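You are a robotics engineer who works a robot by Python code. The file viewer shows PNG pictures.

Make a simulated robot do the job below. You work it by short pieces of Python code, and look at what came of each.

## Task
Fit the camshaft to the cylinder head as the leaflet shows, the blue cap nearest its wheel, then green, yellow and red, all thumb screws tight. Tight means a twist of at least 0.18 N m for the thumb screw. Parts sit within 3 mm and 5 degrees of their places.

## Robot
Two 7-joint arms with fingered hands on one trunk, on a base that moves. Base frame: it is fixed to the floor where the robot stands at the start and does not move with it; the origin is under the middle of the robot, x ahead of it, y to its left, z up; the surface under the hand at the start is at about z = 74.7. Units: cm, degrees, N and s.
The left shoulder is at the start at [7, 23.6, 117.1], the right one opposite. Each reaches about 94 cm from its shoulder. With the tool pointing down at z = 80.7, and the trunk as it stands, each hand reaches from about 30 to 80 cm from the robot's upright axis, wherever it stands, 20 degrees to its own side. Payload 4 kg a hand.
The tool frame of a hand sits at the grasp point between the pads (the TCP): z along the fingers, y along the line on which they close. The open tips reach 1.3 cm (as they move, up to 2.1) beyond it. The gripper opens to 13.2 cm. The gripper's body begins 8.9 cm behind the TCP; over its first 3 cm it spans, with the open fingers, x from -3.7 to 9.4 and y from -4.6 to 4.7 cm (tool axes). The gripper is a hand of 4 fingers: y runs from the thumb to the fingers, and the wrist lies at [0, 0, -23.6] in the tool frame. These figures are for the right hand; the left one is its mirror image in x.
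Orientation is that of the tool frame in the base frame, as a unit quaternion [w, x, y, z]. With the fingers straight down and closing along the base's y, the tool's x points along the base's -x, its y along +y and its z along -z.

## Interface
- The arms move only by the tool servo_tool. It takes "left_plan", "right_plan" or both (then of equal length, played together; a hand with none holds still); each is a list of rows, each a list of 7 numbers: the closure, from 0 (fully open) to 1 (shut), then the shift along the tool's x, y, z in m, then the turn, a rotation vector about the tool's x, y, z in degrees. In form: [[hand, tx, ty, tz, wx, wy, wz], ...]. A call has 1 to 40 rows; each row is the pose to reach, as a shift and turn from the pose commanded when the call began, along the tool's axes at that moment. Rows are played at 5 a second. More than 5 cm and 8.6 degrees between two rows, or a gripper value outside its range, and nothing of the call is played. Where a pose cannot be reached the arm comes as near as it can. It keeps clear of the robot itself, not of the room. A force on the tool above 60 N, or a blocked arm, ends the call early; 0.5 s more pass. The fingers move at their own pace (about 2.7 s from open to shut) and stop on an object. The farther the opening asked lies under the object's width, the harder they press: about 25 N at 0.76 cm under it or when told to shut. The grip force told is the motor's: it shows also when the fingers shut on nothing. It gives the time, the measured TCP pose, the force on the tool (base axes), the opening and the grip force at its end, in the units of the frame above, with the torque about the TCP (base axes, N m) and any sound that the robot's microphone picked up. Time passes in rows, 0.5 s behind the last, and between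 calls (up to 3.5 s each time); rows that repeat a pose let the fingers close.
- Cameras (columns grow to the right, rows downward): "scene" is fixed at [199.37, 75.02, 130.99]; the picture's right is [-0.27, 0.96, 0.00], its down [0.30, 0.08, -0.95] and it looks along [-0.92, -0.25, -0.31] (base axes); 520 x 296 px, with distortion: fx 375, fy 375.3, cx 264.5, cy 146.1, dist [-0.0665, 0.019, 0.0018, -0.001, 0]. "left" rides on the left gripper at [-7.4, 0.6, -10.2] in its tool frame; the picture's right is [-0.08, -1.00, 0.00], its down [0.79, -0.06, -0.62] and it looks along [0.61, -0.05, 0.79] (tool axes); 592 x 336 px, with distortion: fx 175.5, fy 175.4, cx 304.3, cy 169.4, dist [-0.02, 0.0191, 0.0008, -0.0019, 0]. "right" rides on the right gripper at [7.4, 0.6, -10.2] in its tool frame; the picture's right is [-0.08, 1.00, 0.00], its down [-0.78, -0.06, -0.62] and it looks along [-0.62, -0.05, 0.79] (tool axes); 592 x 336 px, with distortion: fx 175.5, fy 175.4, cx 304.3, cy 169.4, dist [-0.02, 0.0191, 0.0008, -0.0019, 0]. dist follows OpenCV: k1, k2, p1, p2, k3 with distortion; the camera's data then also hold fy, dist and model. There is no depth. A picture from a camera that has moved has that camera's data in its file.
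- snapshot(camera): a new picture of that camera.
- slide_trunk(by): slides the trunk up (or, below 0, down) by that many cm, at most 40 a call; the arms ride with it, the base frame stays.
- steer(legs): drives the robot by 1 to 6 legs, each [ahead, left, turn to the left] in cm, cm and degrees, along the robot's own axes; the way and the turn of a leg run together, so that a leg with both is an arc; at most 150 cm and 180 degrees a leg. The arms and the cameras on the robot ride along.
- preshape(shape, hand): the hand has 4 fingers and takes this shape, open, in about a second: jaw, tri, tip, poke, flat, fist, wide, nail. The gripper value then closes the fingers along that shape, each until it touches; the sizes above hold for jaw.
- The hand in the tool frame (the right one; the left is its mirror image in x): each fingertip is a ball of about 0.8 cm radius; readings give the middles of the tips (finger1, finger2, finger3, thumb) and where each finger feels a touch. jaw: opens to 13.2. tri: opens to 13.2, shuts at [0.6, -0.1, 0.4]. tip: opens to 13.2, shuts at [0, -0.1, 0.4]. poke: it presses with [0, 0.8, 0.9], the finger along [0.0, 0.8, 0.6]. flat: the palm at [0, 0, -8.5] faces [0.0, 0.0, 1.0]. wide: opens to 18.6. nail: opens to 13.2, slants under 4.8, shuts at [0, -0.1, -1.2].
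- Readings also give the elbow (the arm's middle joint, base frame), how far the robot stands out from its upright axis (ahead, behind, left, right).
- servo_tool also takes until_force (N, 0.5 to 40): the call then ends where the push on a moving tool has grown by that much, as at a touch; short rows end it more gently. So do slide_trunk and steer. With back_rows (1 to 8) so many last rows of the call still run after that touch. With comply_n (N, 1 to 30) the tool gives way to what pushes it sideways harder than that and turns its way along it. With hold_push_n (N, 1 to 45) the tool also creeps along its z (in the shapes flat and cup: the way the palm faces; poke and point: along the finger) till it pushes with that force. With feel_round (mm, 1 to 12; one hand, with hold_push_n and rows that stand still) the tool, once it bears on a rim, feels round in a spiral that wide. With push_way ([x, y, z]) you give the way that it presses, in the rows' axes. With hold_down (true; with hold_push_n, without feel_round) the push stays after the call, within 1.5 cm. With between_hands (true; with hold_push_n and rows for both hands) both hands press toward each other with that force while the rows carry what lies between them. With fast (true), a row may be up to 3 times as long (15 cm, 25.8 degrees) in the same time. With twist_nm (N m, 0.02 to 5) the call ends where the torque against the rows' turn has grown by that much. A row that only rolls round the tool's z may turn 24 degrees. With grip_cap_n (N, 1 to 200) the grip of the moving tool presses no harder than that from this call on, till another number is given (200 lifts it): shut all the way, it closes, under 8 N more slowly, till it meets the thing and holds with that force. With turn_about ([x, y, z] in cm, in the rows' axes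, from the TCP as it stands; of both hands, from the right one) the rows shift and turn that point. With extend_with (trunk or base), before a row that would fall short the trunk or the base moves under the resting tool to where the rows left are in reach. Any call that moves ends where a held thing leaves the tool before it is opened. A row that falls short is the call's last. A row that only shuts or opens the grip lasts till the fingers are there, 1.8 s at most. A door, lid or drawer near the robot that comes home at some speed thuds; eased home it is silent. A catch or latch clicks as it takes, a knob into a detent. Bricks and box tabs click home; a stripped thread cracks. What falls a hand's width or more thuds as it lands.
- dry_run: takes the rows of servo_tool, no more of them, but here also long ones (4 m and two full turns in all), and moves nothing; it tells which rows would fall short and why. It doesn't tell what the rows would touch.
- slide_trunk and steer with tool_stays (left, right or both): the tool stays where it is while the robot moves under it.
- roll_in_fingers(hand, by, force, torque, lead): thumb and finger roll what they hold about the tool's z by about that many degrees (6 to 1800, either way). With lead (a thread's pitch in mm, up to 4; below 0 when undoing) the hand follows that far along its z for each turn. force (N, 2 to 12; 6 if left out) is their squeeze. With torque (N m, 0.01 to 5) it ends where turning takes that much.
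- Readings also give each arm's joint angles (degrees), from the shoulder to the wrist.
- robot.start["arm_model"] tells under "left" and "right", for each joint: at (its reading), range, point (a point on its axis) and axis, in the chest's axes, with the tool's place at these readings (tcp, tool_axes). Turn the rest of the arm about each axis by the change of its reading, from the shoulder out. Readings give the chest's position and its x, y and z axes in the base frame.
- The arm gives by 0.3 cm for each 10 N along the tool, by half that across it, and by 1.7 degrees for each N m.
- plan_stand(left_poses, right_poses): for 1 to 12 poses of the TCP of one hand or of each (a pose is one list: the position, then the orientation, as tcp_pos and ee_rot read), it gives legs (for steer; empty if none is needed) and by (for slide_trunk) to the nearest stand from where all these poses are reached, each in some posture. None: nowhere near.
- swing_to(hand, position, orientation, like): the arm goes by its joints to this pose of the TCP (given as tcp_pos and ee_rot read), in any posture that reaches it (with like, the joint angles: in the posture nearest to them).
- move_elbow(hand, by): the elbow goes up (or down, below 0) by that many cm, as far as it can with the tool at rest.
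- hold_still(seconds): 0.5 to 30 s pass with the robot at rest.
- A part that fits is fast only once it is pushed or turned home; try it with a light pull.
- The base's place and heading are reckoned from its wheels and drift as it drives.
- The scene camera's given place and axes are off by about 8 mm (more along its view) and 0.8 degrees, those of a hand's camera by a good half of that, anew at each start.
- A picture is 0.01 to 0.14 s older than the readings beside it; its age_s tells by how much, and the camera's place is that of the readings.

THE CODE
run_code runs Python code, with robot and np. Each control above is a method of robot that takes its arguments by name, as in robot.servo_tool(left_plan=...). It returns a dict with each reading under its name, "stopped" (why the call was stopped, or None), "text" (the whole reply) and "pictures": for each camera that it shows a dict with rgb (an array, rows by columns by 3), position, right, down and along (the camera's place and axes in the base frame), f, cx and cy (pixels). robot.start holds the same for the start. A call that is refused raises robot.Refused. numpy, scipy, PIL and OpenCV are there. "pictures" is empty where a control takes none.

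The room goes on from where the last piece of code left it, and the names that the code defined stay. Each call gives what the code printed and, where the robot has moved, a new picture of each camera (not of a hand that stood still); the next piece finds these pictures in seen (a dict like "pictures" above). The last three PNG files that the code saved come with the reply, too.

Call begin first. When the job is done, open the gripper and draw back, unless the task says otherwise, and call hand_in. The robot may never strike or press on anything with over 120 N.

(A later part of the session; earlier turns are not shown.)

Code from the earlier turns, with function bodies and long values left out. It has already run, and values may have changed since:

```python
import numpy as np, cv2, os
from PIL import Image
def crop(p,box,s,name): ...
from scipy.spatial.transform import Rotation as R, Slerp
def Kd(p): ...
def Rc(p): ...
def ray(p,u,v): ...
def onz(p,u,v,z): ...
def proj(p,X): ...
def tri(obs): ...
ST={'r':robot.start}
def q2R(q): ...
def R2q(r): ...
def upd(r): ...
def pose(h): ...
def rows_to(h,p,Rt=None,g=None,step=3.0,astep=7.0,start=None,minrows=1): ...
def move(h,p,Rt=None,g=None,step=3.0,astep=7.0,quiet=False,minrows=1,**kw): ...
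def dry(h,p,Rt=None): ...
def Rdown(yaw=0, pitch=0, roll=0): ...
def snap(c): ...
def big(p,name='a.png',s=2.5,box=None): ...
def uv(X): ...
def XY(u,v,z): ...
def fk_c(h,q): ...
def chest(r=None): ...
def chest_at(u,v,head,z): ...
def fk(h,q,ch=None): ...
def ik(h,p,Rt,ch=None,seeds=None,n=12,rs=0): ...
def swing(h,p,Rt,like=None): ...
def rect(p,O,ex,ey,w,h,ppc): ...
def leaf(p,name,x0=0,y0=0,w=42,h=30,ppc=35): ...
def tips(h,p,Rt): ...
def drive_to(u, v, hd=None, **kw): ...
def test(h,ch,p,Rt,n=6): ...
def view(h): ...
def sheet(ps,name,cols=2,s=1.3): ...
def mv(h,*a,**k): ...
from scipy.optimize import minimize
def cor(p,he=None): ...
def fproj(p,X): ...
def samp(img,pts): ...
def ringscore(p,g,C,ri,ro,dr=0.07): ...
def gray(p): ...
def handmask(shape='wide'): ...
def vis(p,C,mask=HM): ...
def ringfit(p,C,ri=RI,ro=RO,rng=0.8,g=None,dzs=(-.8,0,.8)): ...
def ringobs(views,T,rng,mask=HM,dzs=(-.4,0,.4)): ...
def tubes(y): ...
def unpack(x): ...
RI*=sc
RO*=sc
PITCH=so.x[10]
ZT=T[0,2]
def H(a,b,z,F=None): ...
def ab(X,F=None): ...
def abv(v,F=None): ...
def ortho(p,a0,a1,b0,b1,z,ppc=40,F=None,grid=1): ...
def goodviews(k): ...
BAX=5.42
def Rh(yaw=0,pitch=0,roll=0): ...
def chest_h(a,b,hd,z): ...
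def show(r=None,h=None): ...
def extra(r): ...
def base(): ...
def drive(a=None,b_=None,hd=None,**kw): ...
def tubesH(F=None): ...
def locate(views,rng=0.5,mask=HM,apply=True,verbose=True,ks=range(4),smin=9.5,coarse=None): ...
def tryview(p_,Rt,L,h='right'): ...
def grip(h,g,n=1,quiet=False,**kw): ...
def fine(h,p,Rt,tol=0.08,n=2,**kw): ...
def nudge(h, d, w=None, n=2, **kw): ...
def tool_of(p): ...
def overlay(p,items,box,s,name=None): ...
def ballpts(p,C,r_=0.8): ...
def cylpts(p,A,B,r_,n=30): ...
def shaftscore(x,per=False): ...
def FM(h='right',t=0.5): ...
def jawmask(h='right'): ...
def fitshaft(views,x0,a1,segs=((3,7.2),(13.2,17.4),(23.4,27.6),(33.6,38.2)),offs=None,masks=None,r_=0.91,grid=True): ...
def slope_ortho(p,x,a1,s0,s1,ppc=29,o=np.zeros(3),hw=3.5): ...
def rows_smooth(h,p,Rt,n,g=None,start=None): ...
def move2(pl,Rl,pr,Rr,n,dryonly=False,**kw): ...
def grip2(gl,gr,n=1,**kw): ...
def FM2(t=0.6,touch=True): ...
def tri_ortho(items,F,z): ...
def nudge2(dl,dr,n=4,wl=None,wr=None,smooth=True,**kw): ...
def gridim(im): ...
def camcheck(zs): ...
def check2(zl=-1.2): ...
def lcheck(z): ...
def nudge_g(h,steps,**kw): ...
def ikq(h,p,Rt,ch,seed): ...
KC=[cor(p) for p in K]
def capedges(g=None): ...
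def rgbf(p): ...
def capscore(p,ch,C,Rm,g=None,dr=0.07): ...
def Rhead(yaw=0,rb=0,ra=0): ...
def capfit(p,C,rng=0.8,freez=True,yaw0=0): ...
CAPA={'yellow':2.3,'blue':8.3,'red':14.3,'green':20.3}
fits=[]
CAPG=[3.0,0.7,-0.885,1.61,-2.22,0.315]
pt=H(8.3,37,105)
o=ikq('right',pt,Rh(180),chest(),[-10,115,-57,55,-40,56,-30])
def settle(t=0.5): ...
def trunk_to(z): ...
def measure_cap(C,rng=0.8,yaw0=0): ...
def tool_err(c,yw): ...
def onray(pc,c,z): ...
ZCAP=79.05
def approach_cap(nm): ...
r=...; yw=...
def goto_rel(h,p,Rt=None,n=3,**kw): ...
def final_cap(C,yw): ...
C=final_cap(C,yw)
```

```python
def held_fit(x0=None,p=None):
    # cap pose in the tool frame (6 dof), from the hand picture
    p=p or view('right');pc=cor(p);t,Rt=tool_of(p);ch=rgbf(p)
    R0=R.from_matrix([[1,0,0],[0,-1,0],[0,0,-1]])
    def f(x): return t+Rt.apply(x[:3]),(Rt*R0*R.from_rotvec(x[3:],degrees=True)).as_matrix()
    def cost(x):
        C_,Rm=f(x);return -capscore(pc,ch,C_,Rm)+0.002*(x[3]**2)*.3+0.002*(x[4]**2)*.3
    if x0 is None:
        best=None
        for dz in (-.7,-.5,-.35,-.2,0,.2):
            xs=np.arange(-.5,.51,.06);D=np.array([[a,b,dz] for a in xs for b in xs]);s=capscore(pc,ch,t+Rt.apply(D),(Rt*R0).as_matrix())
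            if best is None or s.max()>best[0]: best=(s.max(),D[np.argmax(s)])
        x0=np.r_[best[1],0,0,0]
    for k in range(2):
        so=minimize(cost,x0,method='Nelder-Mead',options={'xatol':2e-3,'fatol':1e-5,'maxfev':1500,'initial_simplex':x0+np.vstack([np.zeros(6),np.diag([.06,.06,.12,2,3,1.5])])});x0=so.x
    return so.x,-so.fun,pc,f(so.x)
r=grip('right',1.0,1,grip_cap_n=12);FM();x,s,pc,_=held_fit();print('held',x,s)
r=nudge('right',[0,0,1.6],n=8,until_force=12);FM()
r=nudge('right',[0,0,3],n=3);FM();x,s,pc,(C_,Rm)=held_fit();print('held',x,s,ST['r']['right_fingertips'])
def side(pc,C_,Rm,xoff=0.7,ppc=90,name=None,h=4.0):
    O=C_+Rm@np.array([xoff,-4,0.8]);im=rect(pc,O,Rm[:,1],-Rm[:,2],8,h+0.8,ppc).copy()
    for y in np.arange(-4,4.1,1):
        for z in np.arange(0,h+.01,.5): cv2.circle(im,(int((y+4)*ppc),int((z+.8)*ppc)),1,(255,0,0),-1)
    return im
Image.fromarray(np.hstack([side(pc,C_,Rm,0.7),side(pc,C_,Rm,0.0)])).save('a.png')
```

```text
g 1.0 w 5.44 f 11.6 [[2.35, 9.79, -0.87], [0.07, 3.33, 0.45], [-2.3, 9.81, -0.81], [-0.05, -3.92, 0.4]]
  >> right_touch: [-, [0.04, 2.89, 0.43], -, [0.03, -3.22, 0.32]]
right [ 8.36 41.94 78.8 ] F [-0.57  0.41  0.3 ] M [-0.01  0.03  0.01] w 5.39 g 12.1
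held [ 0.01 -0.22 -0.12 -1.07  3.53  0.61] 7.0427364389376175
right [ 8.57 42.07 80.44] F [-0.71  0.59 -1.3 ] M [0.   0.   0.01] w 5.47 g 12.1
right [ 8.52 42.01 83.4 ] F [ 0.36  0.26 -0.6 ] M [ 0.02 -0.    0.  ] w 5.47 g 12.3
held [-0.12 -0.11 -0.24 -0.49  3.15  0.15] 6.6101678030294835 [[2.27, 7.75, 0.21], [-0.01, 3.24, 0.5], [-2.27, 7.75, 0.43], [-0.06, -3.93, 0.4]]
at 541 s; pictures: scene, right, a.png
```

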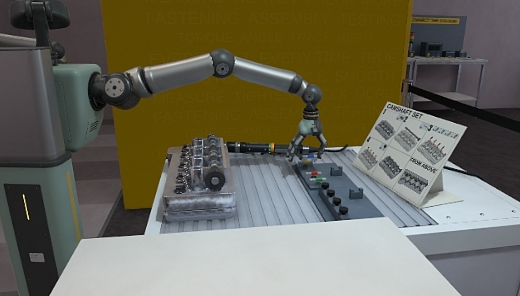

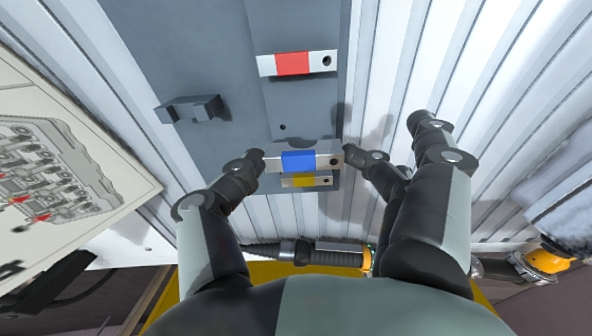

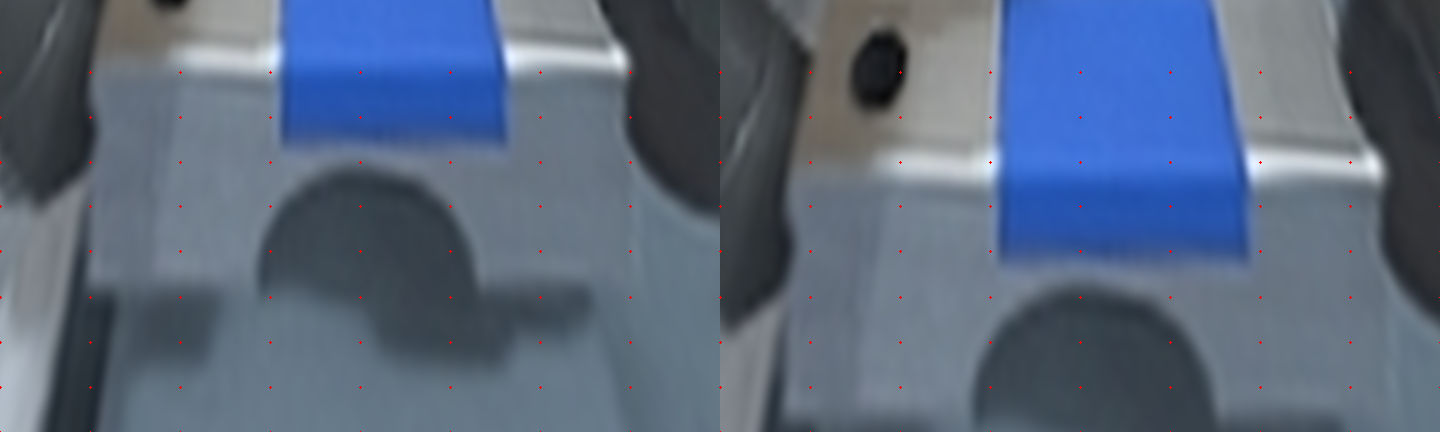

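```python
def smooth(h,p,Rt,speed=2.0,**kw):
    n=int(np.clip(np.ceil(np.linalg.norm(pose(h)[0]-p)/speed*1.57),3,40))
    rows=rows_smooth(h,p,Rt,n);d=robot.dry_run(**{h+'_plan':rows})
    if 'every row' not in d['text']: print('DRY',d['text'][:300]);raise RuntimeError('out of reach')
    r=upd(robot.servo_tool(**{h+'_plan':rows},**kw))
    if r['stopped'] or 'heard' in r['text'] or 'out of reach' in r['text']: show(r,h);raise RuntimeError('stopped')
    return r
TM=np.zeros((336,592),np.uint8)
cv2.fillPoly(TM,[np.array([[165,200],[200,180],[235,145],[345,138],[400,140],[400,105],[435,103],[480,150],[480,336],[140,336]])],1)
def to_head(k):
    trunk_to(132)
    smooth('right',H(10+k*3,22,100),Rh(180),2.5)
    U=[]
    smooth('right',H(k*PITCH-3,5.4,96.5),Rh(180),2.5);settle();U.append(view('right'))
    smooth('right',H(k*PITCH-5,4.5,95.5),Rh(180),1.5);settle();U.append(view('right'))
    return U
U=to_head(3);locate(U,mask=TM,rng=0.8)
show(h='right');sheet(U,'a.png',2,1.3)
```

```text
rings [(0, 3, 19), (1, 3, 20)] px 0.0 cost 0.2 shift at mid [-0.07  0.06] dth 0.0
t 553.2 stopped None
  right ab [25.67  4.5  95.53] z [ 0.  0. -1.] y [-0. -1. -0.] F [-0.37 -0.49 -0.6 ] M [-0.02 -0.01 -0.01] w 5.45 g 12.1 J [22, 141, -116, 130, -4, 6, -30]
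  >> right_touch: [-, [0.01, 2.84, 0.54], -, [-0.05, -3.16, 0.42]]
at 553 s; pictures: scene, right, left, a.png
```

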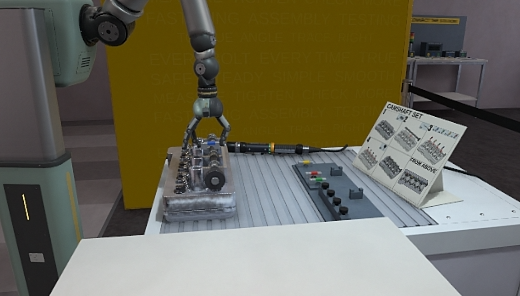

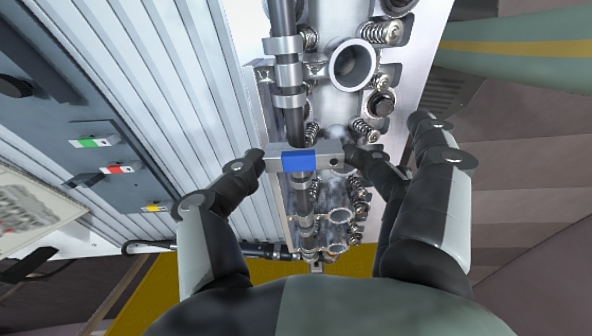

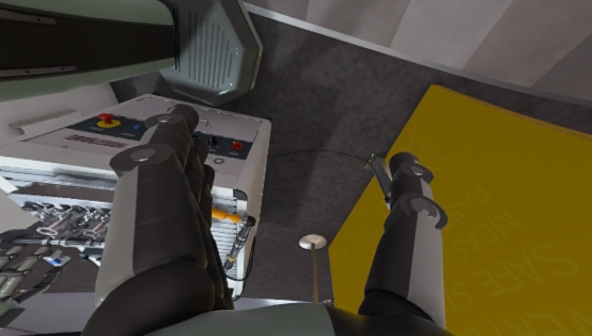

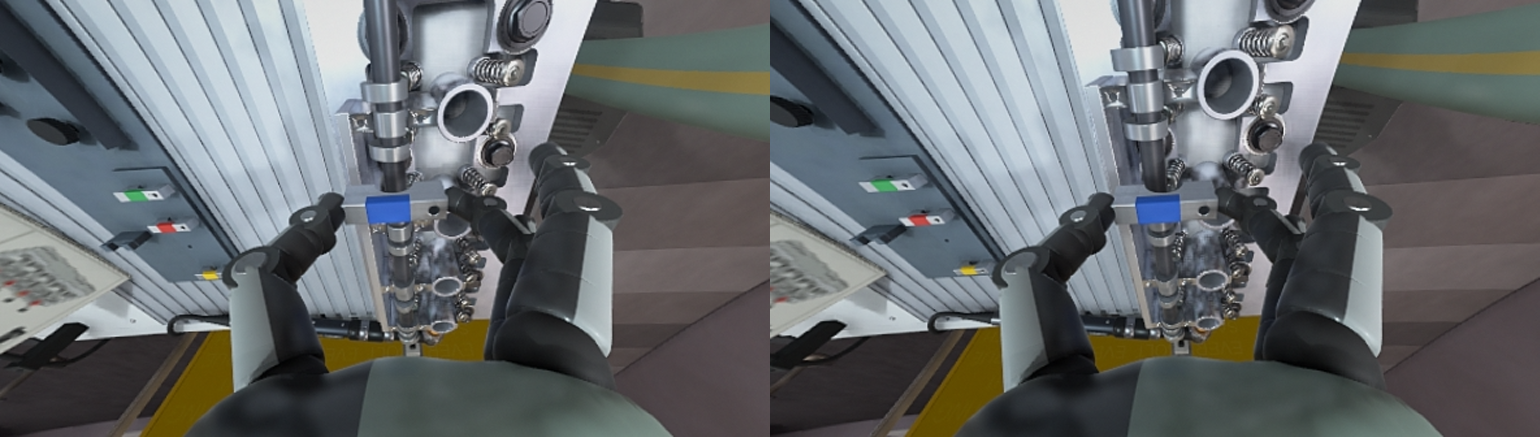

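```python
HCAP=2.3
def hover_check(k,xh,name='a.png'):
    settle();p=view('right');pc=cor(p);t,Rt=tool_of(p)
    C0=t+Rt.apply(xh);c,yw,s=capfit(pc,C0,0.3);cz=onray(pc,c,C0[2])
    print('tcp',ab(t),'cap free',ab(c),'cap at assumed z',ab(cz),'yaw',round(yw,1),'s',round(s,1),'in tool',Rt.inv().apply(c-t))
    a=k*PITCH
    im=ortho(pc,a-3,a+4,-1,10,ZT,70)
    for b in (3.22,7.62): cv2.circle(im,(int(3*70),int((10-b)*70)),17,(0,255,0),1)
    for da in (-.7,.7): cv2.line(im,(int((3+da)*70),int(1.6*70)),(int((3+da)*70),int(8*70)),(0,255,255),1)
    Image.fromarray(np.hstack([im,ortho(pc,a-3,a+4,-1,10,C0[2],70)])).save(name)
    return ab(cz),yw,pc
xh=np.array([0,-0.15,-0.25])
smooth('right',H(3*PITCH,5.27,95),Rh(180),1.5)
smooth('right',H(3*PITCH,5.27,ZT+HCAP+1.6-0.25),Rh(180),0.8)
c,yw,pc=hover_check(3,xh)
```

```text
tcp [30.64  5.29 93.04] cap free [30.5   5.34 93.33] cap at assumed z [30.48  5.34 93.29] yaw 0.3 s 6.9 in tool [-0.13 -0.05 -0.29]
at 557 s; pictures: scene, right, a.png
```

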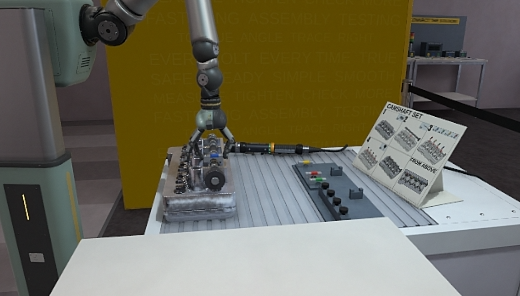

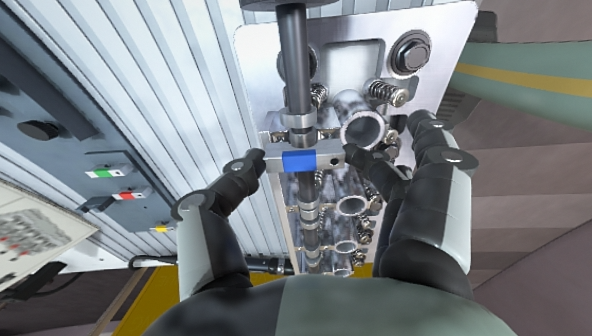

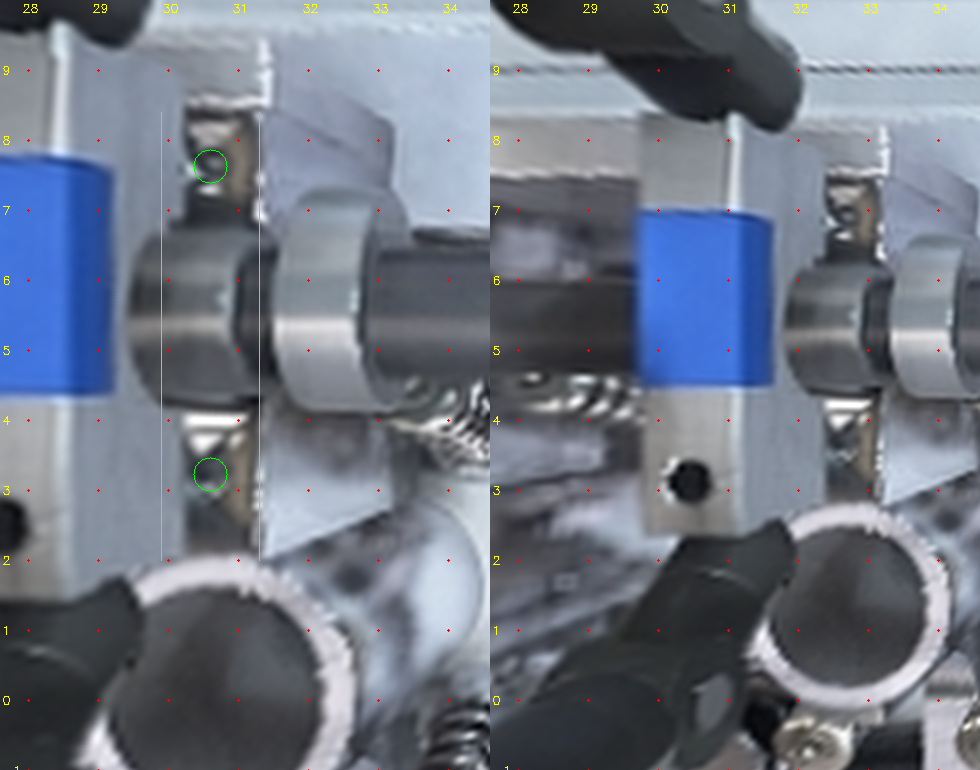

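```python
HCAP=2.2
def rel_check(k,xh,draw=True,quiet=False):
    settle();p=view('right');pc=cor(p);t,Rt=tool_of(p)
    C0=t+Rt.apply(xh);c,yw,s=capfit(pc,C0,0.3)
    cz=onray(pc,c,(C0[2]+c[2])/2)
    rg,sr=ringfit(pc,H(k*PITCH,0,ZT),RI,RO,0.3,None,(0,));rz=onray(pc,rg,(ZT+rg[2])/2)
    e=ab(cz)-ab(rz)-[0,BAX,HCAP]
    if not quiet: print('tcp',ab(t),'cap',ab(c),'ring',ab(rg),round(sr,1),'-> offset',e,'yaw',round(yw,1),'s',round(s,1),'tool',Rt.inv().apply(c-t))
    if draw:
        a=k*PITCH;Image.fromarray(np.hstack([ortho(pc,a-3,a+4,-1,10,ZT,70),ortho(pc,a-3,a+4,-1,10,cz[2],70)])).save('a.png')
    return e,yw
xh=np.array([-0.1,-0.08,-0.27])
def centre(k,xh,zoff,tol=0.05,n=4):
    for i in range(n):
        e,yw=rel_check(k,xh,draw=False)
        if abs(e[0])<tol and abs(e[1])<tol+.02 and abs(e[2]-zoff)<0.2 and abs(yw)<0.7: break
        nudge('right',[-e[0]*.85,-e[1]*.85,zoff-e[2]],w=[0,0,-yw*.7],n=2)
    return e
e=centre(3,xh,1.25)
```

```text
tcp [30.65  5.3  93.04] cap [30.52  5.33 93.36] ring [30.68  0.06 89.42] 15.6 -> offset [-0.16 -0.15  1.73] yaw 0.4 s 7.0 tool [-0.13 -0.03 -0.32]
tcp [30.83  5.45 92.74] cap [30.61  5.3  92.87] ring [30.67 -0.01 89.48] 14.6 -> offset [ 0.03 -0.09  1.31] yaw 0.3 s 7.1 tool [-0.22  0.15 -0.13]
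tcp [30.68  5.53 92.54] cap [30.64  5.4  92.77] ring [30.73 -0.04 89.49] 14.2 -> offset [-0.05  0.04  1.16] yaw -0.3 s 6.9 tool [-0.04  0.13 -0.23]
at 559 s; pictures: scene, right
```

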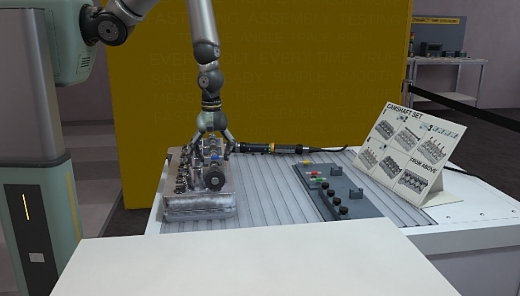

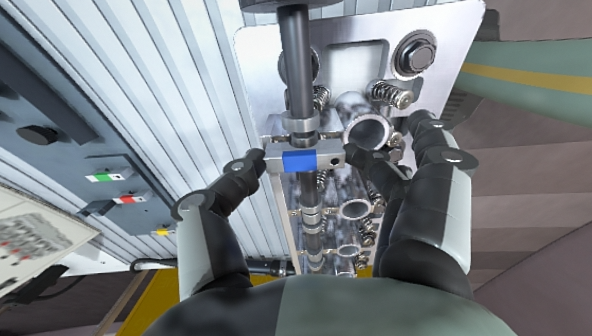

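```python
def force(h='right',t=0.5): r=settle(t);return abv(r[h+'_wrist_force']),abv(r[h+'_moment'])
def lower_cap(k,xh,nmax=8):
    for i in range(nmax):
        e,yw=rel_check(k,xh,draw=False,quiet=True);f,m=force()
        print('off',e,round(yw,1),'F',f,'M',m,'z',ab(pose('right')[0])[2],'w',ST['r']['right_gripper_width'])
        if f[2]>3: break
        g=0.6 if e[2]>0.7 else 0.3
        nudge('right',[-e[0]*g,-e[1]*g,-0.28],n=3)
    return e,f
e,f=lower_cap(3,xh);extra(ST['r']);e,yw=rel_check(3,xh)
```

```text
off [-0.04  0.04  1.16] -0.3 F [ 0.34 -0.86 -0.2 ] M [ 0.03 -0.01 -0.01] z 92.54 w 5.37
off [-0.06  0.06  0.9 ] -0.3 F [-0.11  1.52 -0.4 ] M [-0.01  0.05 -0.02] z 92.28 w 5.37
off [-0.   -0.03  0.5 ] -0.1 F [-0.85  0.1  -0.5 ] M [ 0.01  0.03 -0.01] z 92.0 w 5.37
off [-0.04  0.03  0.23] -0.5 F [-0.08  0.27 -1.  ] M [0.02 0.01 0.02] z 91.56 w 5.37
off [ 0.06 -0.11  0.  ] -0.3 F [ 0.03 -0.81  0.2 ] M [-0.01  0.02  0.  ] z 91.46 w 5.37
off [-0.05 -0.09 -0.18] -0.7 F [-0.35  0.63  3.3 ] M [-0.06  0.04  0.  ] z 91.27 w 5.4
  >> right_touch: [-, [-0.04, 2.87, 0.54], -, [0.01, -3.07, 0.29]]
tcp [30.7   5.39 91.27] cap [30.72  5.39 91.53] ring [30.85  0.11 89.63] 12.7 -> offset [-0.05 -0.09 -0.17] yaw -0.7 s 6.5 tool [ 0.02 -0.   -0.26]
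at 571 s; pictures: scene, right, a.png
```

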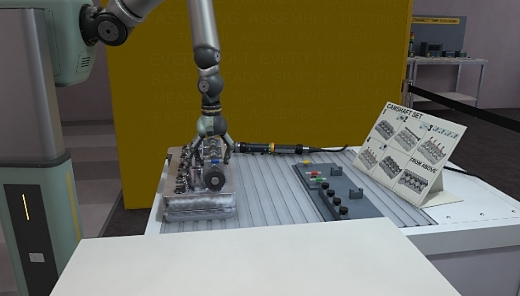

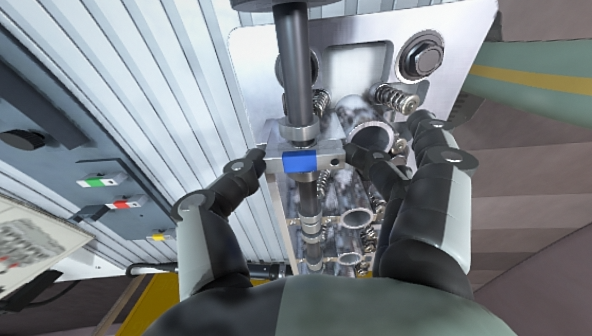

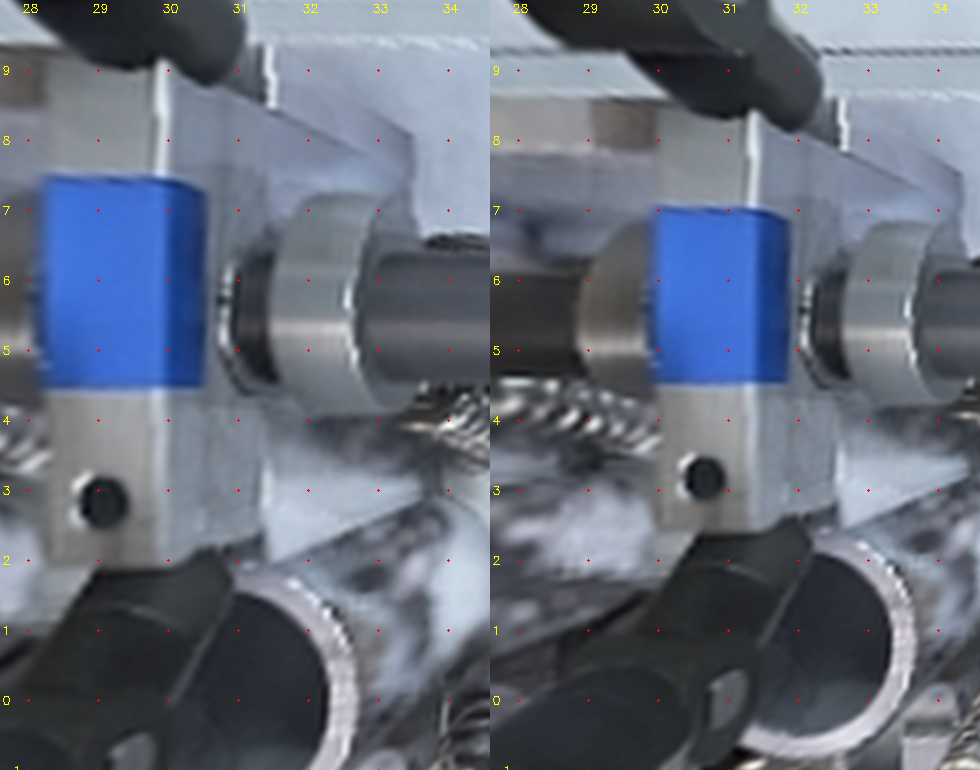

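```python
def press_home(target=8):
    for i in range(5):
        f,m=force()
        if f[2]>target-1.5: break
        nudge('right',[0,0,-0.12],n=2)
    f,m=force();print('press',f,m,ab(pose('right')[0]));extra(ST['r'])
def release_cap():
    nudge('right',[0,0,0.15],n=2)
    grip('right',0.45,2,quiet=True);f,m=force();print('released',f,ST['r']['right_gripper_width'])
    nudge('right',[0,0,3.2],n=5)
def inspect_cap(k,name='a.png'):
    smooth('right',H(k*PITCH-6.3,4.0,95.3),Rh(180),1.5);settle();p=view('right');pc=cor(p)
    c,yw,s=capfit(pc,H(k*PITCH,BAX,ZT+HCAP),0.4);rg,sr=ringfit(pc,H(k*PITCH,0,ZT),RI,RO,0.4,None,(0,))
    print('cap',k,ab(c),'ring',ab(rg),'-> rel',ab(c)-ab(rg)-[0,BAX,0],'yaw',round(yw,1),round(s,1),round(sr,1),'cam',ab(pc['position']))
    a=k*PITCH;im=ortho(pc,a-3,a+3,-0.5,9.5,ZT+HCAP,70)
    if name: Image.fromarray(im).save(name)
    return p,im
press_home();release_cap();p,im=inspect_cap(3);print(ST['r']['right_fingertips'])
```

```text
press [-1.1  -1.23  5.5 ] [-0.07  0.02  0.02] [30.71  5.43 91.24]
  >> right_touch: [-, [-0.02, 2.95, 0.46], -, [0.0, -3.09, 0.27]]
released [-0.27  0.14  0.4 ] 7.28
cap 3 [30.69  5.43 91.54] ring [30.7   0.02 89.4 ] -> rel [-0.01 -0.01  2.14] yaw -0.3 9.1 20.6 cam [ 32.21   3.55 106.17]
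[[2.29, 10.35, -1.25], [0.06, 4.44, 0.51], [-2.3, 10.21, -1.19], [-0.01, -4.57, 0.31]]
at 580 s; pictures: scene, right, a.png
```

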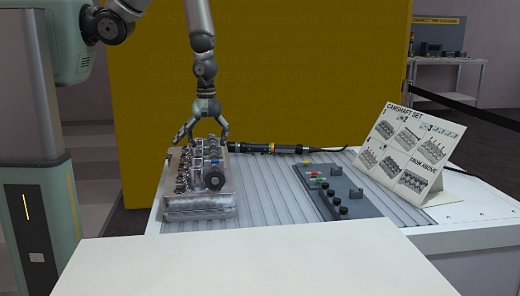

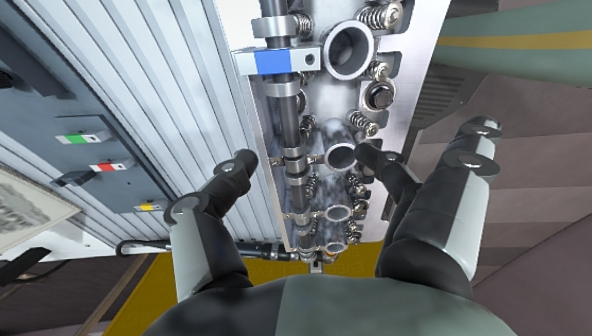

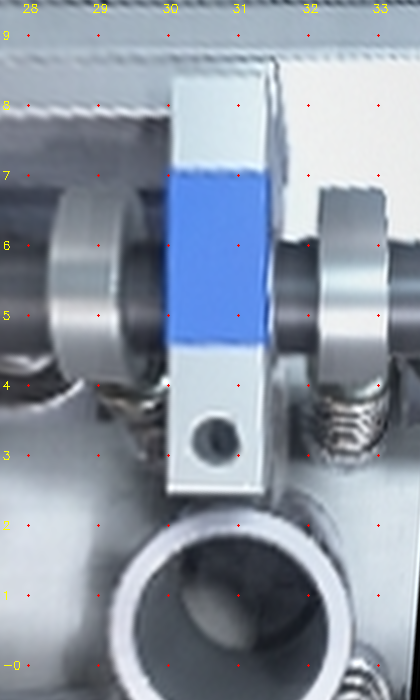

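```python
HCAP=2.15
def to_tray(a):
    smooth('right',H((ab(pose('right')[0])[0]+a)/2,21,100),Rh(180),3)
    smooth('right',H(a,39,ST['r']['chest position'][2]-25.5),Rh(180),3)
    trunk_to(110)
    smooth('right',H(a,42.2,83.5),Rh(180),2);show(h='right')
def pick_cap(nm):
    grip('right',0.42,2,quiet=True)
    to_tray(CAPA[nm])
    C,yw=approach_cap(nm);C=final_cap(C,yw)
    r=grip('right',1.0,1,grip_cap_n=12);f,m=force();print('closed F',f)
    r=nudge('right',[0,0,1.6],n=8,until_force=12)
    if r['stopped']: show(r,'right');raise RuntimeError('stuck')
    r=nudge('right',[0,0,3],n=3);settle();x,s,pc,(C_,Rm)=held_fit();print('held',x,s,ST['r']['right_gripper_width'])
    return x
x=pick_cap('green')
```

```text
t 590.3 stopped None
  right ab [20.29 42.35 83.37] z [ 0. -0. -1.] y [-0. -1.  0.] F [-0.72 -0.08  0.2 ] M [-0.02  0.    0.01] w 7.61 g 0.0 J [-2, 110, -84, 44, -9, 66, -16]
green [20.43 42.13 79.07] 0.1 7.1 tcp [20.28 42.3  83.36]
green [20.42 42.2  79.12] -0.2 7.2 tcp [20.43 41.92 82.15]
green [20.5  42.16 79.12] -0.1 7.4 tcp [20.26 42.05 80.38]
cap [20.48 42.13 79.12] -0.1 err [-0.03  0.11  0.19]
cap [20.56 42.08 79.05] -0.1 err [ 0.08 -0.15 -0.02]
cap [20.35 42.22 79.08] -0.0 err [-0.19  0.16 -0.08]
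g 1.0 w 5.47 f 11.9 [[2.29, 9.43, -0.53], [-0.02, 3.4, 0.47], [-2.33, 9.25, -0.39], [-0.08, -3.75, 0.31]]
  >> right_touch: [-, [0.02, 2.91, 0.52], -, [-0.12, -3.15, 0.3]]
closed F [-0.95 -0.52 -0.5 ]
held [-0.12  0.05 -0.42 -1.37  3.43  0.68] 6.67359435825827 5.47
at 604 s; pictures: scene, right, left
```

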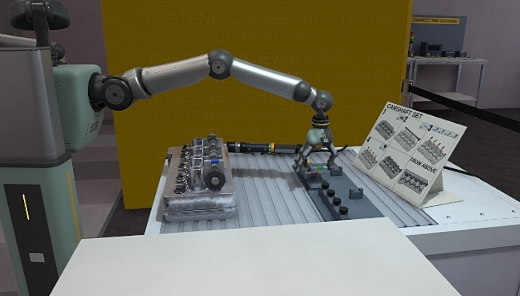

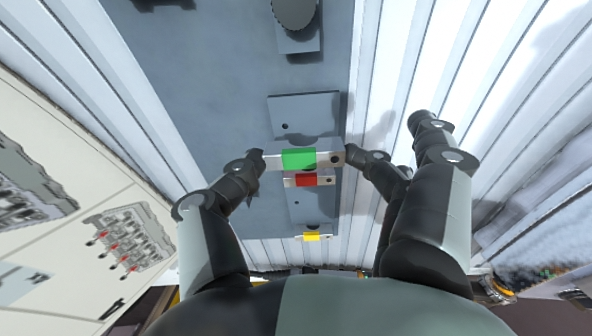

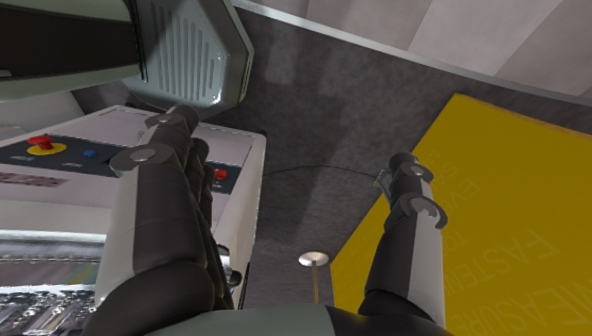

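```python
def bring_cap(k,x):
    U=to_head(k);locate(U,mask=TM,rng=0.6)
    xh=np.array([x[0],x[1],min(x[2],-.2)*.7-0.08])
    t=H(k*PITCH,BAX,ZT+HCAP+1.7)-Rh(180).apply(xh)
    smooth('right',np.r_[t[:2],95.2],Rh(180),1.5);smooth('right',t,Rh(180),0.8)
    e=centre(k,xh,1.25,n=5);show(h='right');e,yw=rel_check(k,xh)
    return xh,e
xh,e=bring_cap(2,x)
```

```text
rings [(0, 2, 19), (1, 2, 21)] px 0.01 cost 2.3 shift at mid [0.05 0.  ] dth 0.0
tcp [20.75  5.69 92.82] cap [20.72  5.6  93.17] ring [20.33  0.01 89.49] 13.8 -> offset [0.43 0.19 1.6 ] yaw -0.1 s 6.2 tool [-0.03  0.08 -0.35]
tcp [20.27  5.37 92.81] cap [20.46  5.37 92.94] ring [20.49 -0.01 89.44] 14.6 -> offset [ 0.07 -0.04  1.51] yaw -0.1 s 6.3 tool [ 0.19 -0.01 -0.13]
tcp [20.16  5.42 92.38] cap [20.41  5.44 92.56] ring [20.47 -0.   89.34] 14.7 -> offset [-0.    0.01  1.15] yaw -0.0 s 6.5 tool [ 0.25 -0.02 -0.18]
t 621.4 stopped None
  right ab [20.16  5.42 92.38] z [ 0.  0. -1.] y [-0. -1. -0.] F [-0.09  0.05 -0.3 ] M [ 0.   -0.01  0.  ] w 5.44 g 12.1 J [12, 131, -105, 130, -1, 0, -19]
  >> right_touch: [-, [-0.1, 2.9, 0.58], -, [0.01, -3.1, 0.38]]
tcp [20.16  5.41 92.38] cap [20.4   5.43 92.56] ring [20.46 -0.01 89.34] 14.7 -> offset [0.   0.01 1.15] yaw 0.0 s 6.4 tool [ 0.24 -0.02 -0.18]
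at 622 s; pictures: scene, right, left, a.png
```

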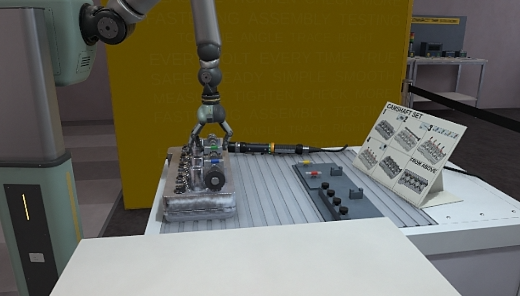

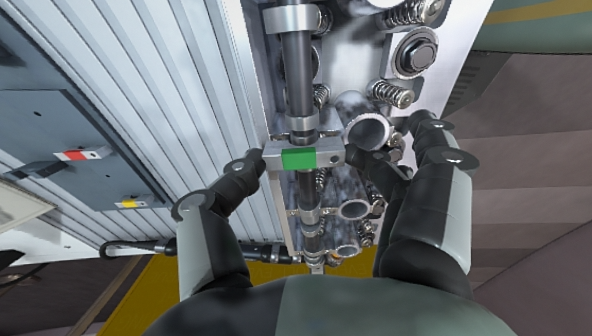

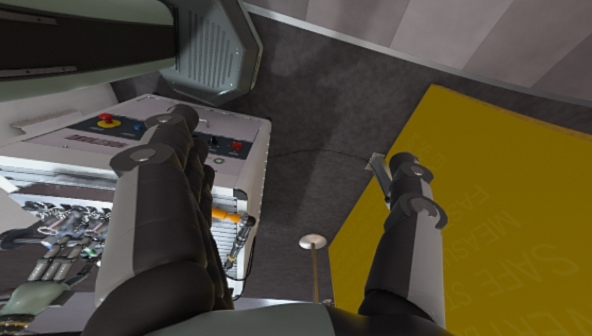

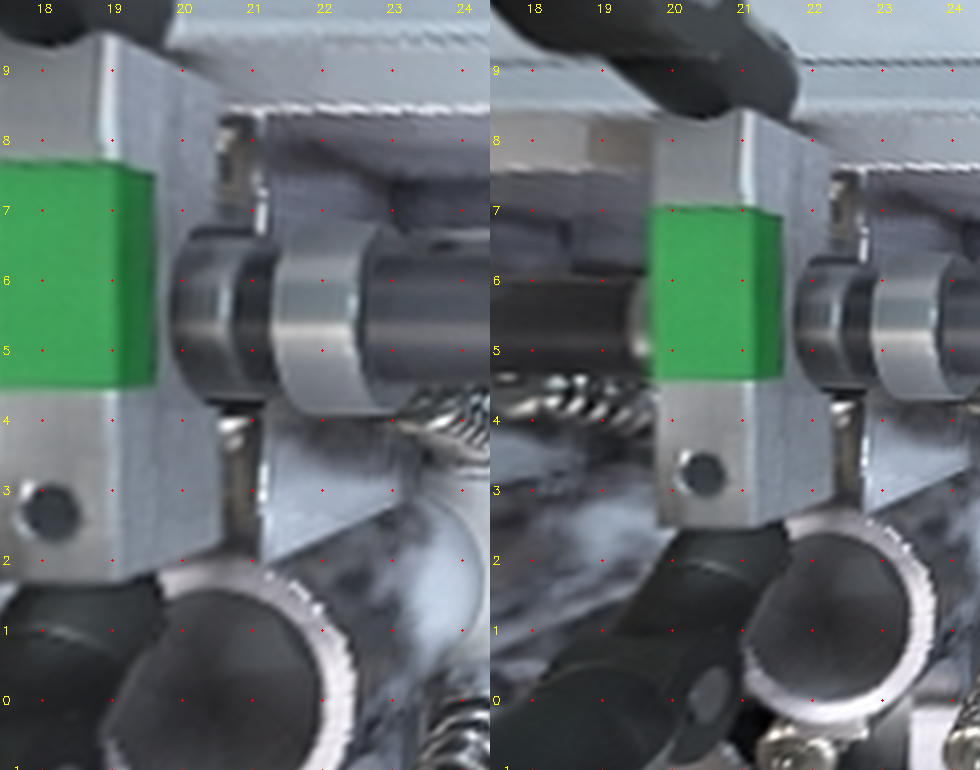

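```python
def seat_cap(k,xh):
    e,f=lower_cap(k,xh)
    if e[2]<0.12 and abs(e[0])<0.25 and abs(e[1])<0.25:
        press_home();release_cap();return inspect_cap(k)
    print('NOT SEATED');extra(ST['r']);rel_check(k,xh)
out=seat_cap(2,xh)
```

```text
off [-0.    0.01  1.16] 0.0 F [-0.4  0.1 -1.1] M [ 0.02 -0.02  0.  ] z 92.38 w 5.44
off [0.07 0.02 0.87] 0.2 F [ 0.17 -0.54  0.5 ] M [0.01 0.03 0.02] z 92.14 w 5.44
off [-0.11  0.04  0.62] 0.4 F [-0.73 -0.75  2.1 ] M [0.03 0.06 0.02] z 91.83 w 5.44
off [-0.13  0.19  0.57] 1.7 F [-0.1  -0.85  2.7 ] M [ 0.01 -0.09  0.01] z 91.73 w 5.23
off [-0.22 -0.02  0.19] 3.9 F [ 0.99 -1.99  4.2 ] M [ 0.11 -0.    0.  ] z 91.21 w 5.23
NOT SEATED
  >> right_touch: [-, [0.04, 2.76, 0.43], -, [0.04, -3.27, 0.41]]
tcp [20.32  5.4  91.21] cap [20.36  5.37 92.04] ring [20.43 -0.01 89.5 ] 12.8 -> offset [-0.21 -0.    0.23] yaw 3.8 s 5.9 tool [ 0.04  0.03 -0.83]
at 631 s; pictures: scene, right, a.png
```

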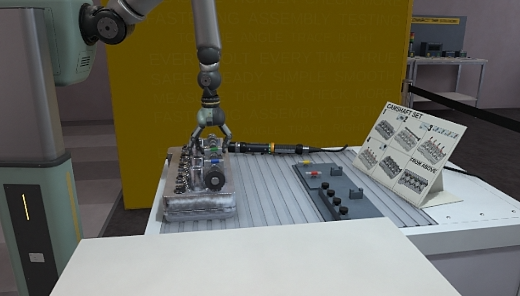

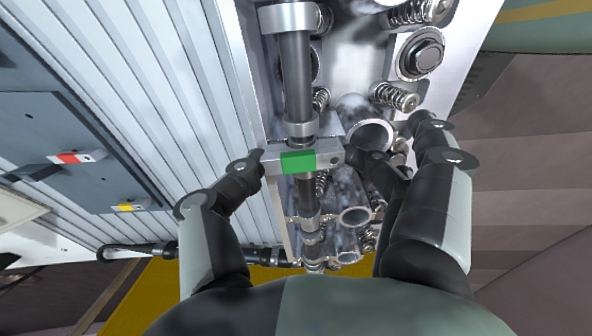

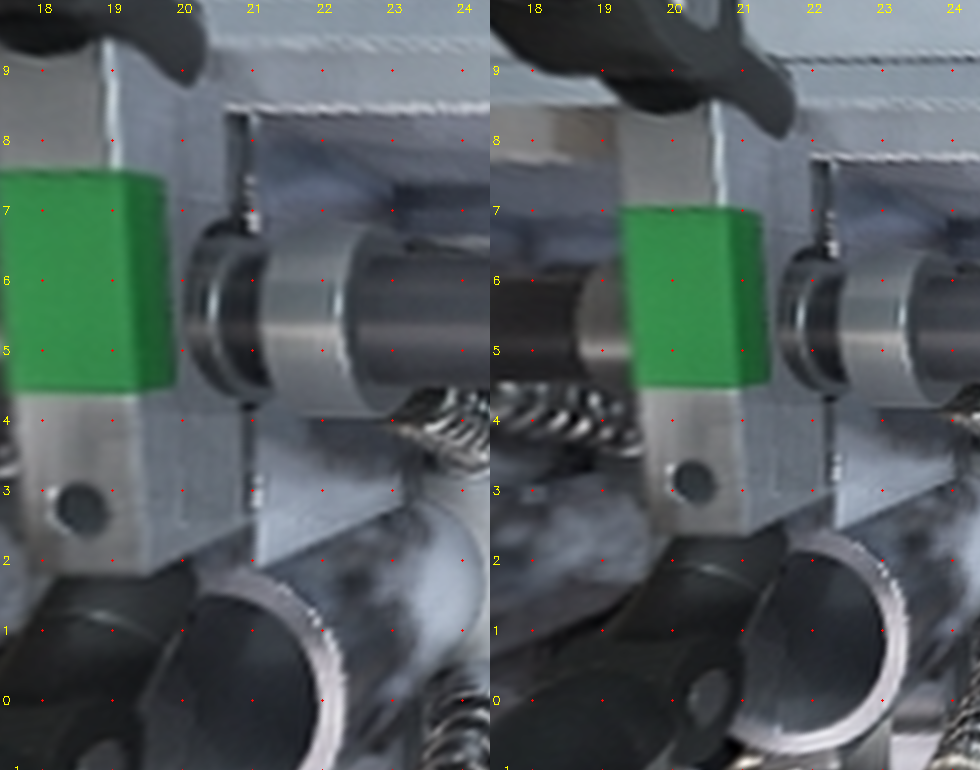

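```python
nudge('right',[0,0,0.75],n=3);print(force())
_ce0=capedges
SIDE=[2.15,1.25,0.8,0.72]
def capedges_full(sd=None):
    h_,r_,hp,xs=sd if sd is not None else SIDE
    P_,N_=_ce0();P_=list(P_);N_=list(N_)
    for y in np.r_[np.linspace(-2.8,-1.45,7),np.linspace(1.45,2.8,7)]: P_.append([.7,y,-h_]);N_.append([0,0,1])
    for t in np.linspace(.15,np.pi-.15,18): P_.append([.7,r_*np.cos(t),-h_+r_*np.sin(t)]);N_.append([0,np.cos(t),np.sin(t)])
    for y in np.linspace(-.75,1.5,14): P_.append([xs,y,-hp]);N_.append([0,0,1])
    for y in CAPG[2:4]:
        for z in np.linspace(-.15,-hp+.1,4): P_.append([xs,y,z]);N_.append([0,1,0])
    return np.array(P_,float),np.array(N_,float)
def score_full(p,ch,C,Rm,sd=None):
    P_,N_=capedges_full(sd);dr=np.where(np.abs(N_[:,2:3])>.5,.11,.07)
    a=fproj(p,C+(P_-dr*N_)@Rm.T);b=fproj(p,C+(P_+dr*N_)@Rm.T)
    return np.sqrt(np.sqrt(sum((samp(c,a)-samp(c,b))**2 for c in ch)/3)+4).mean()
# constants from level caps: the blue hover picture and tray views
lev=[(pc,)+capfit(pc,H(30.5,5.34,93.33),0.3)[:2]]+[(KC[i],c,yw) for i,c,yw in fits if i in (1,2,3,4) and 4<ab(KC[i]['position'])[0]-ab(c)[0]<13]
levch=[rgbf(p) for p,c,yw in lev]
so=minimize(lambda sd:-sum(score_full(p,ch,c,Rhead(yw),np.r_[sd,0.72]) for (p,c,yw),ch in zip(lev,levch)),SIDE[:3],method='Nelder-Mead');print(len(lev),so.x.round(3).tolist());SIDE[:3]=list(so.x)
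def fit6(p,C,x0=(0,0,0),starts=((0,0,0),(4,0,0),(4,5,0),(4,-5,0),(0,5,0),(0,-5,0))):
    ch=rgbf(p);best=None
    def f(x): return C+H(*x[:3])-H(0,0,0),Rhead(x[5],x[4],x[3])
    for st in starts:
        xx=np.r_[0,0,0,np.array(x0)+st]
        for k in range(2):
            so=minimize(lambda x:-score_full(p,ch,*f(x)),xx,method='Nelder-Mead',options={'xatol':3e-3,'fatol':1e-4,'maxfev':700,'initial_simplex':xx+np.vstack([np.zeros(6),np.diag([.07,.07,.12,2,3,1.5])])});xx=so.x
        if best is None or so.fun<best.fun: best=so
    return f(best.x)+(best.x[3:],-best.fun)
for p,c,yw in lev[:3]:
    C_,Rm,an,s=fit6(p,c,starts=((0,0,0),(0,4,0)));print('level check',ab(C_)-ab(c),an,round(s,2))
PEG=np.array([0,2.2,-SIDE[0]-0.6])
def peg_check(k,xh,x0=(0,0,0),starts=((0,0,0),(3,4,0),(3,-4,0)),draw=True):
    settle();p=view('right');pc=cor(p);t,Rt=tool_of(p)
    c,yw,s=capfit(pc,t+Rt.apply(xh),0.4,yaw0=x0[2]);C_,Rm,an,s=fit6(pc,c,x0,starts)
    rg,sr=ringfit(pc,H(k*PITCH,0,ZT),RI,RO,0.3,None,(0,));rz=onray(pc,rg,(ZT+rg[2])/2)
    e=ab(C_+Rm@PEG)-ab(rz)-[0,7.62,0];ec=ab(C_)-ab(rz)-[0,BAX,HCAP]
    print('peg tip',e,'cap',ec,'angles a,b,z',an,'s',round(s,2))
    if draw:
        P_,N_=capedges_full();overlay(pc,[(C_+P_@Rm.T,(255,0,0))],(240,105,400,195),8,'a.png')
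    return e,ec,an
e,ec,an=peg_check(2,[0,0,-.6],(3,0,0))
```

```text
(array([ 0.54,  0.17, -0.8 ]), array([ 0.01, -0.02,  0.  ]))
6 [2.158, 1.203, 0.669]
level check [0.04 0.02 0.05] [-1.71 -0.15  1.39] 6.79
level check [-0.08  0.   -0.12] [ 1.06  4.98 -0.58] 5.7
level check [-0.03 -0.01 -0.07] [ 3.5   2.41 -0.56] 6.61
peg tip [-0.15  0.28  0.66] cap [-0.08  0.1   1.11] angles a,b,z [3.91 0.7  0.89] s 6.2
at 633 s; pictures: scene, right, a.png
```

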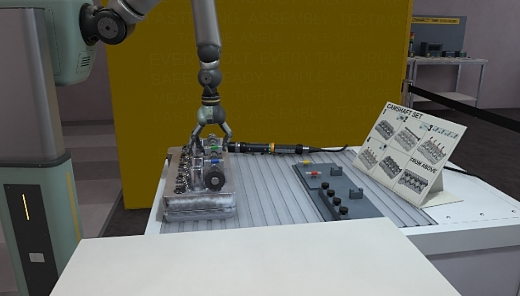

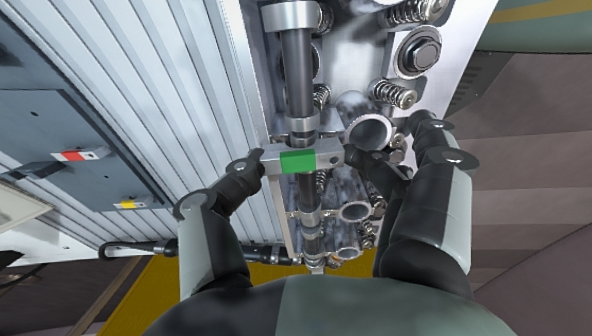

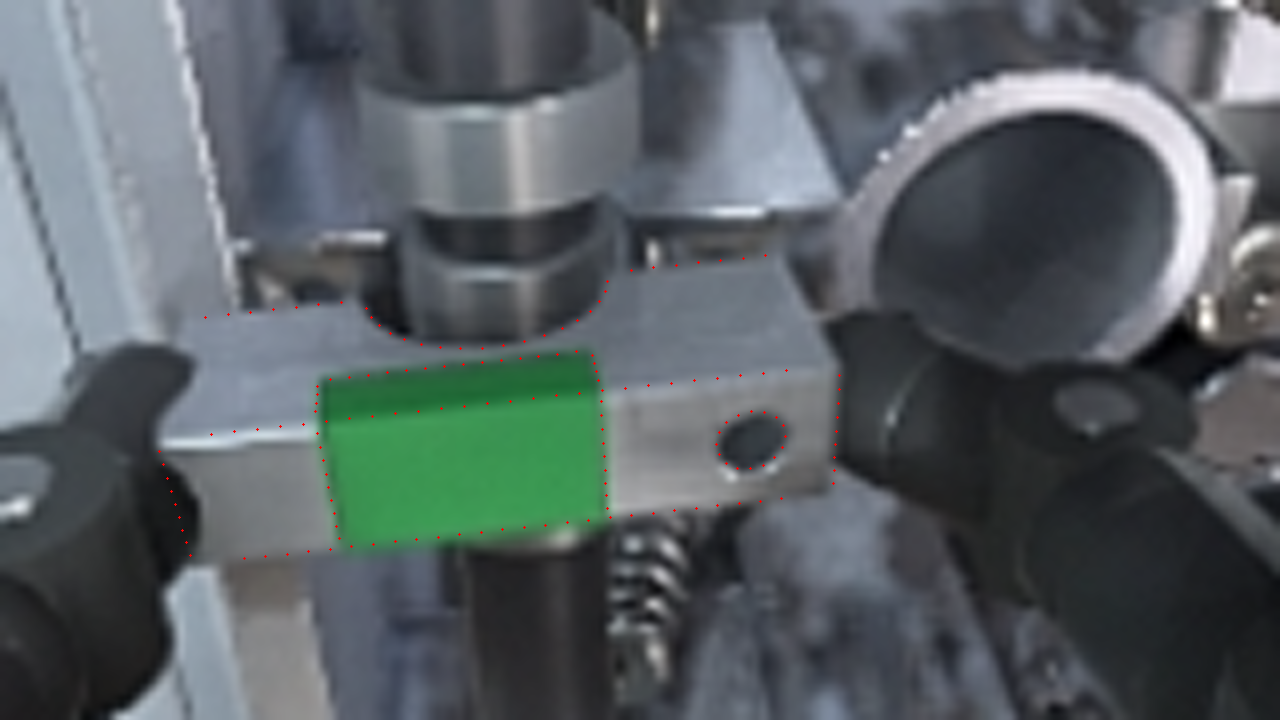

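```python
grip('right',1.0,1,grip_cap_n=20,quiet=True)
nudge('right',[0,-0.05,0.25],w=[-4.8,0,0],n=4)
xh=np.array([0.0,0.0,-0.6])
e,ec,an=peg_check(2,xh,(0,0,0),starts=((0,0,0),(2,3,0),(-2,-3,0)))
e=centre(2,xh,0.9,tol=0.04,n=5);print(force(),ST['r']['right_grasp_force'])
```

```text
peg tip [-0.1  -0.01  0.64] cap [-0.05 -0.01  1.25] angles a,b,z [-0.02  0.96  0.26] s 6.04
tcp [20.11  5.29 92.23] cap [20.35  5.45 92.76] ring [20.41  0.04 89.36] 14.0 -> offset [-0.04 -0.02  1.27] yaw 0.2 s 6.1 tool [ 0.24 -0.11 -0.54]
tcp [20.31  5.21 91.81] cap [20.42  5.49 92.56] ring [20.37  0.07 89.41] 13.3 -> offset [0.   0.   0.94] yaw -0.1 s 5.8 tool [ 0.11 -0.22 -0.77]
(array([ 1.83, -0.39,  0.2 ]), array([ 0.02, -0.02,  0.  ])) 20.8
at 637 s; pictures: scene, right, a.png
```

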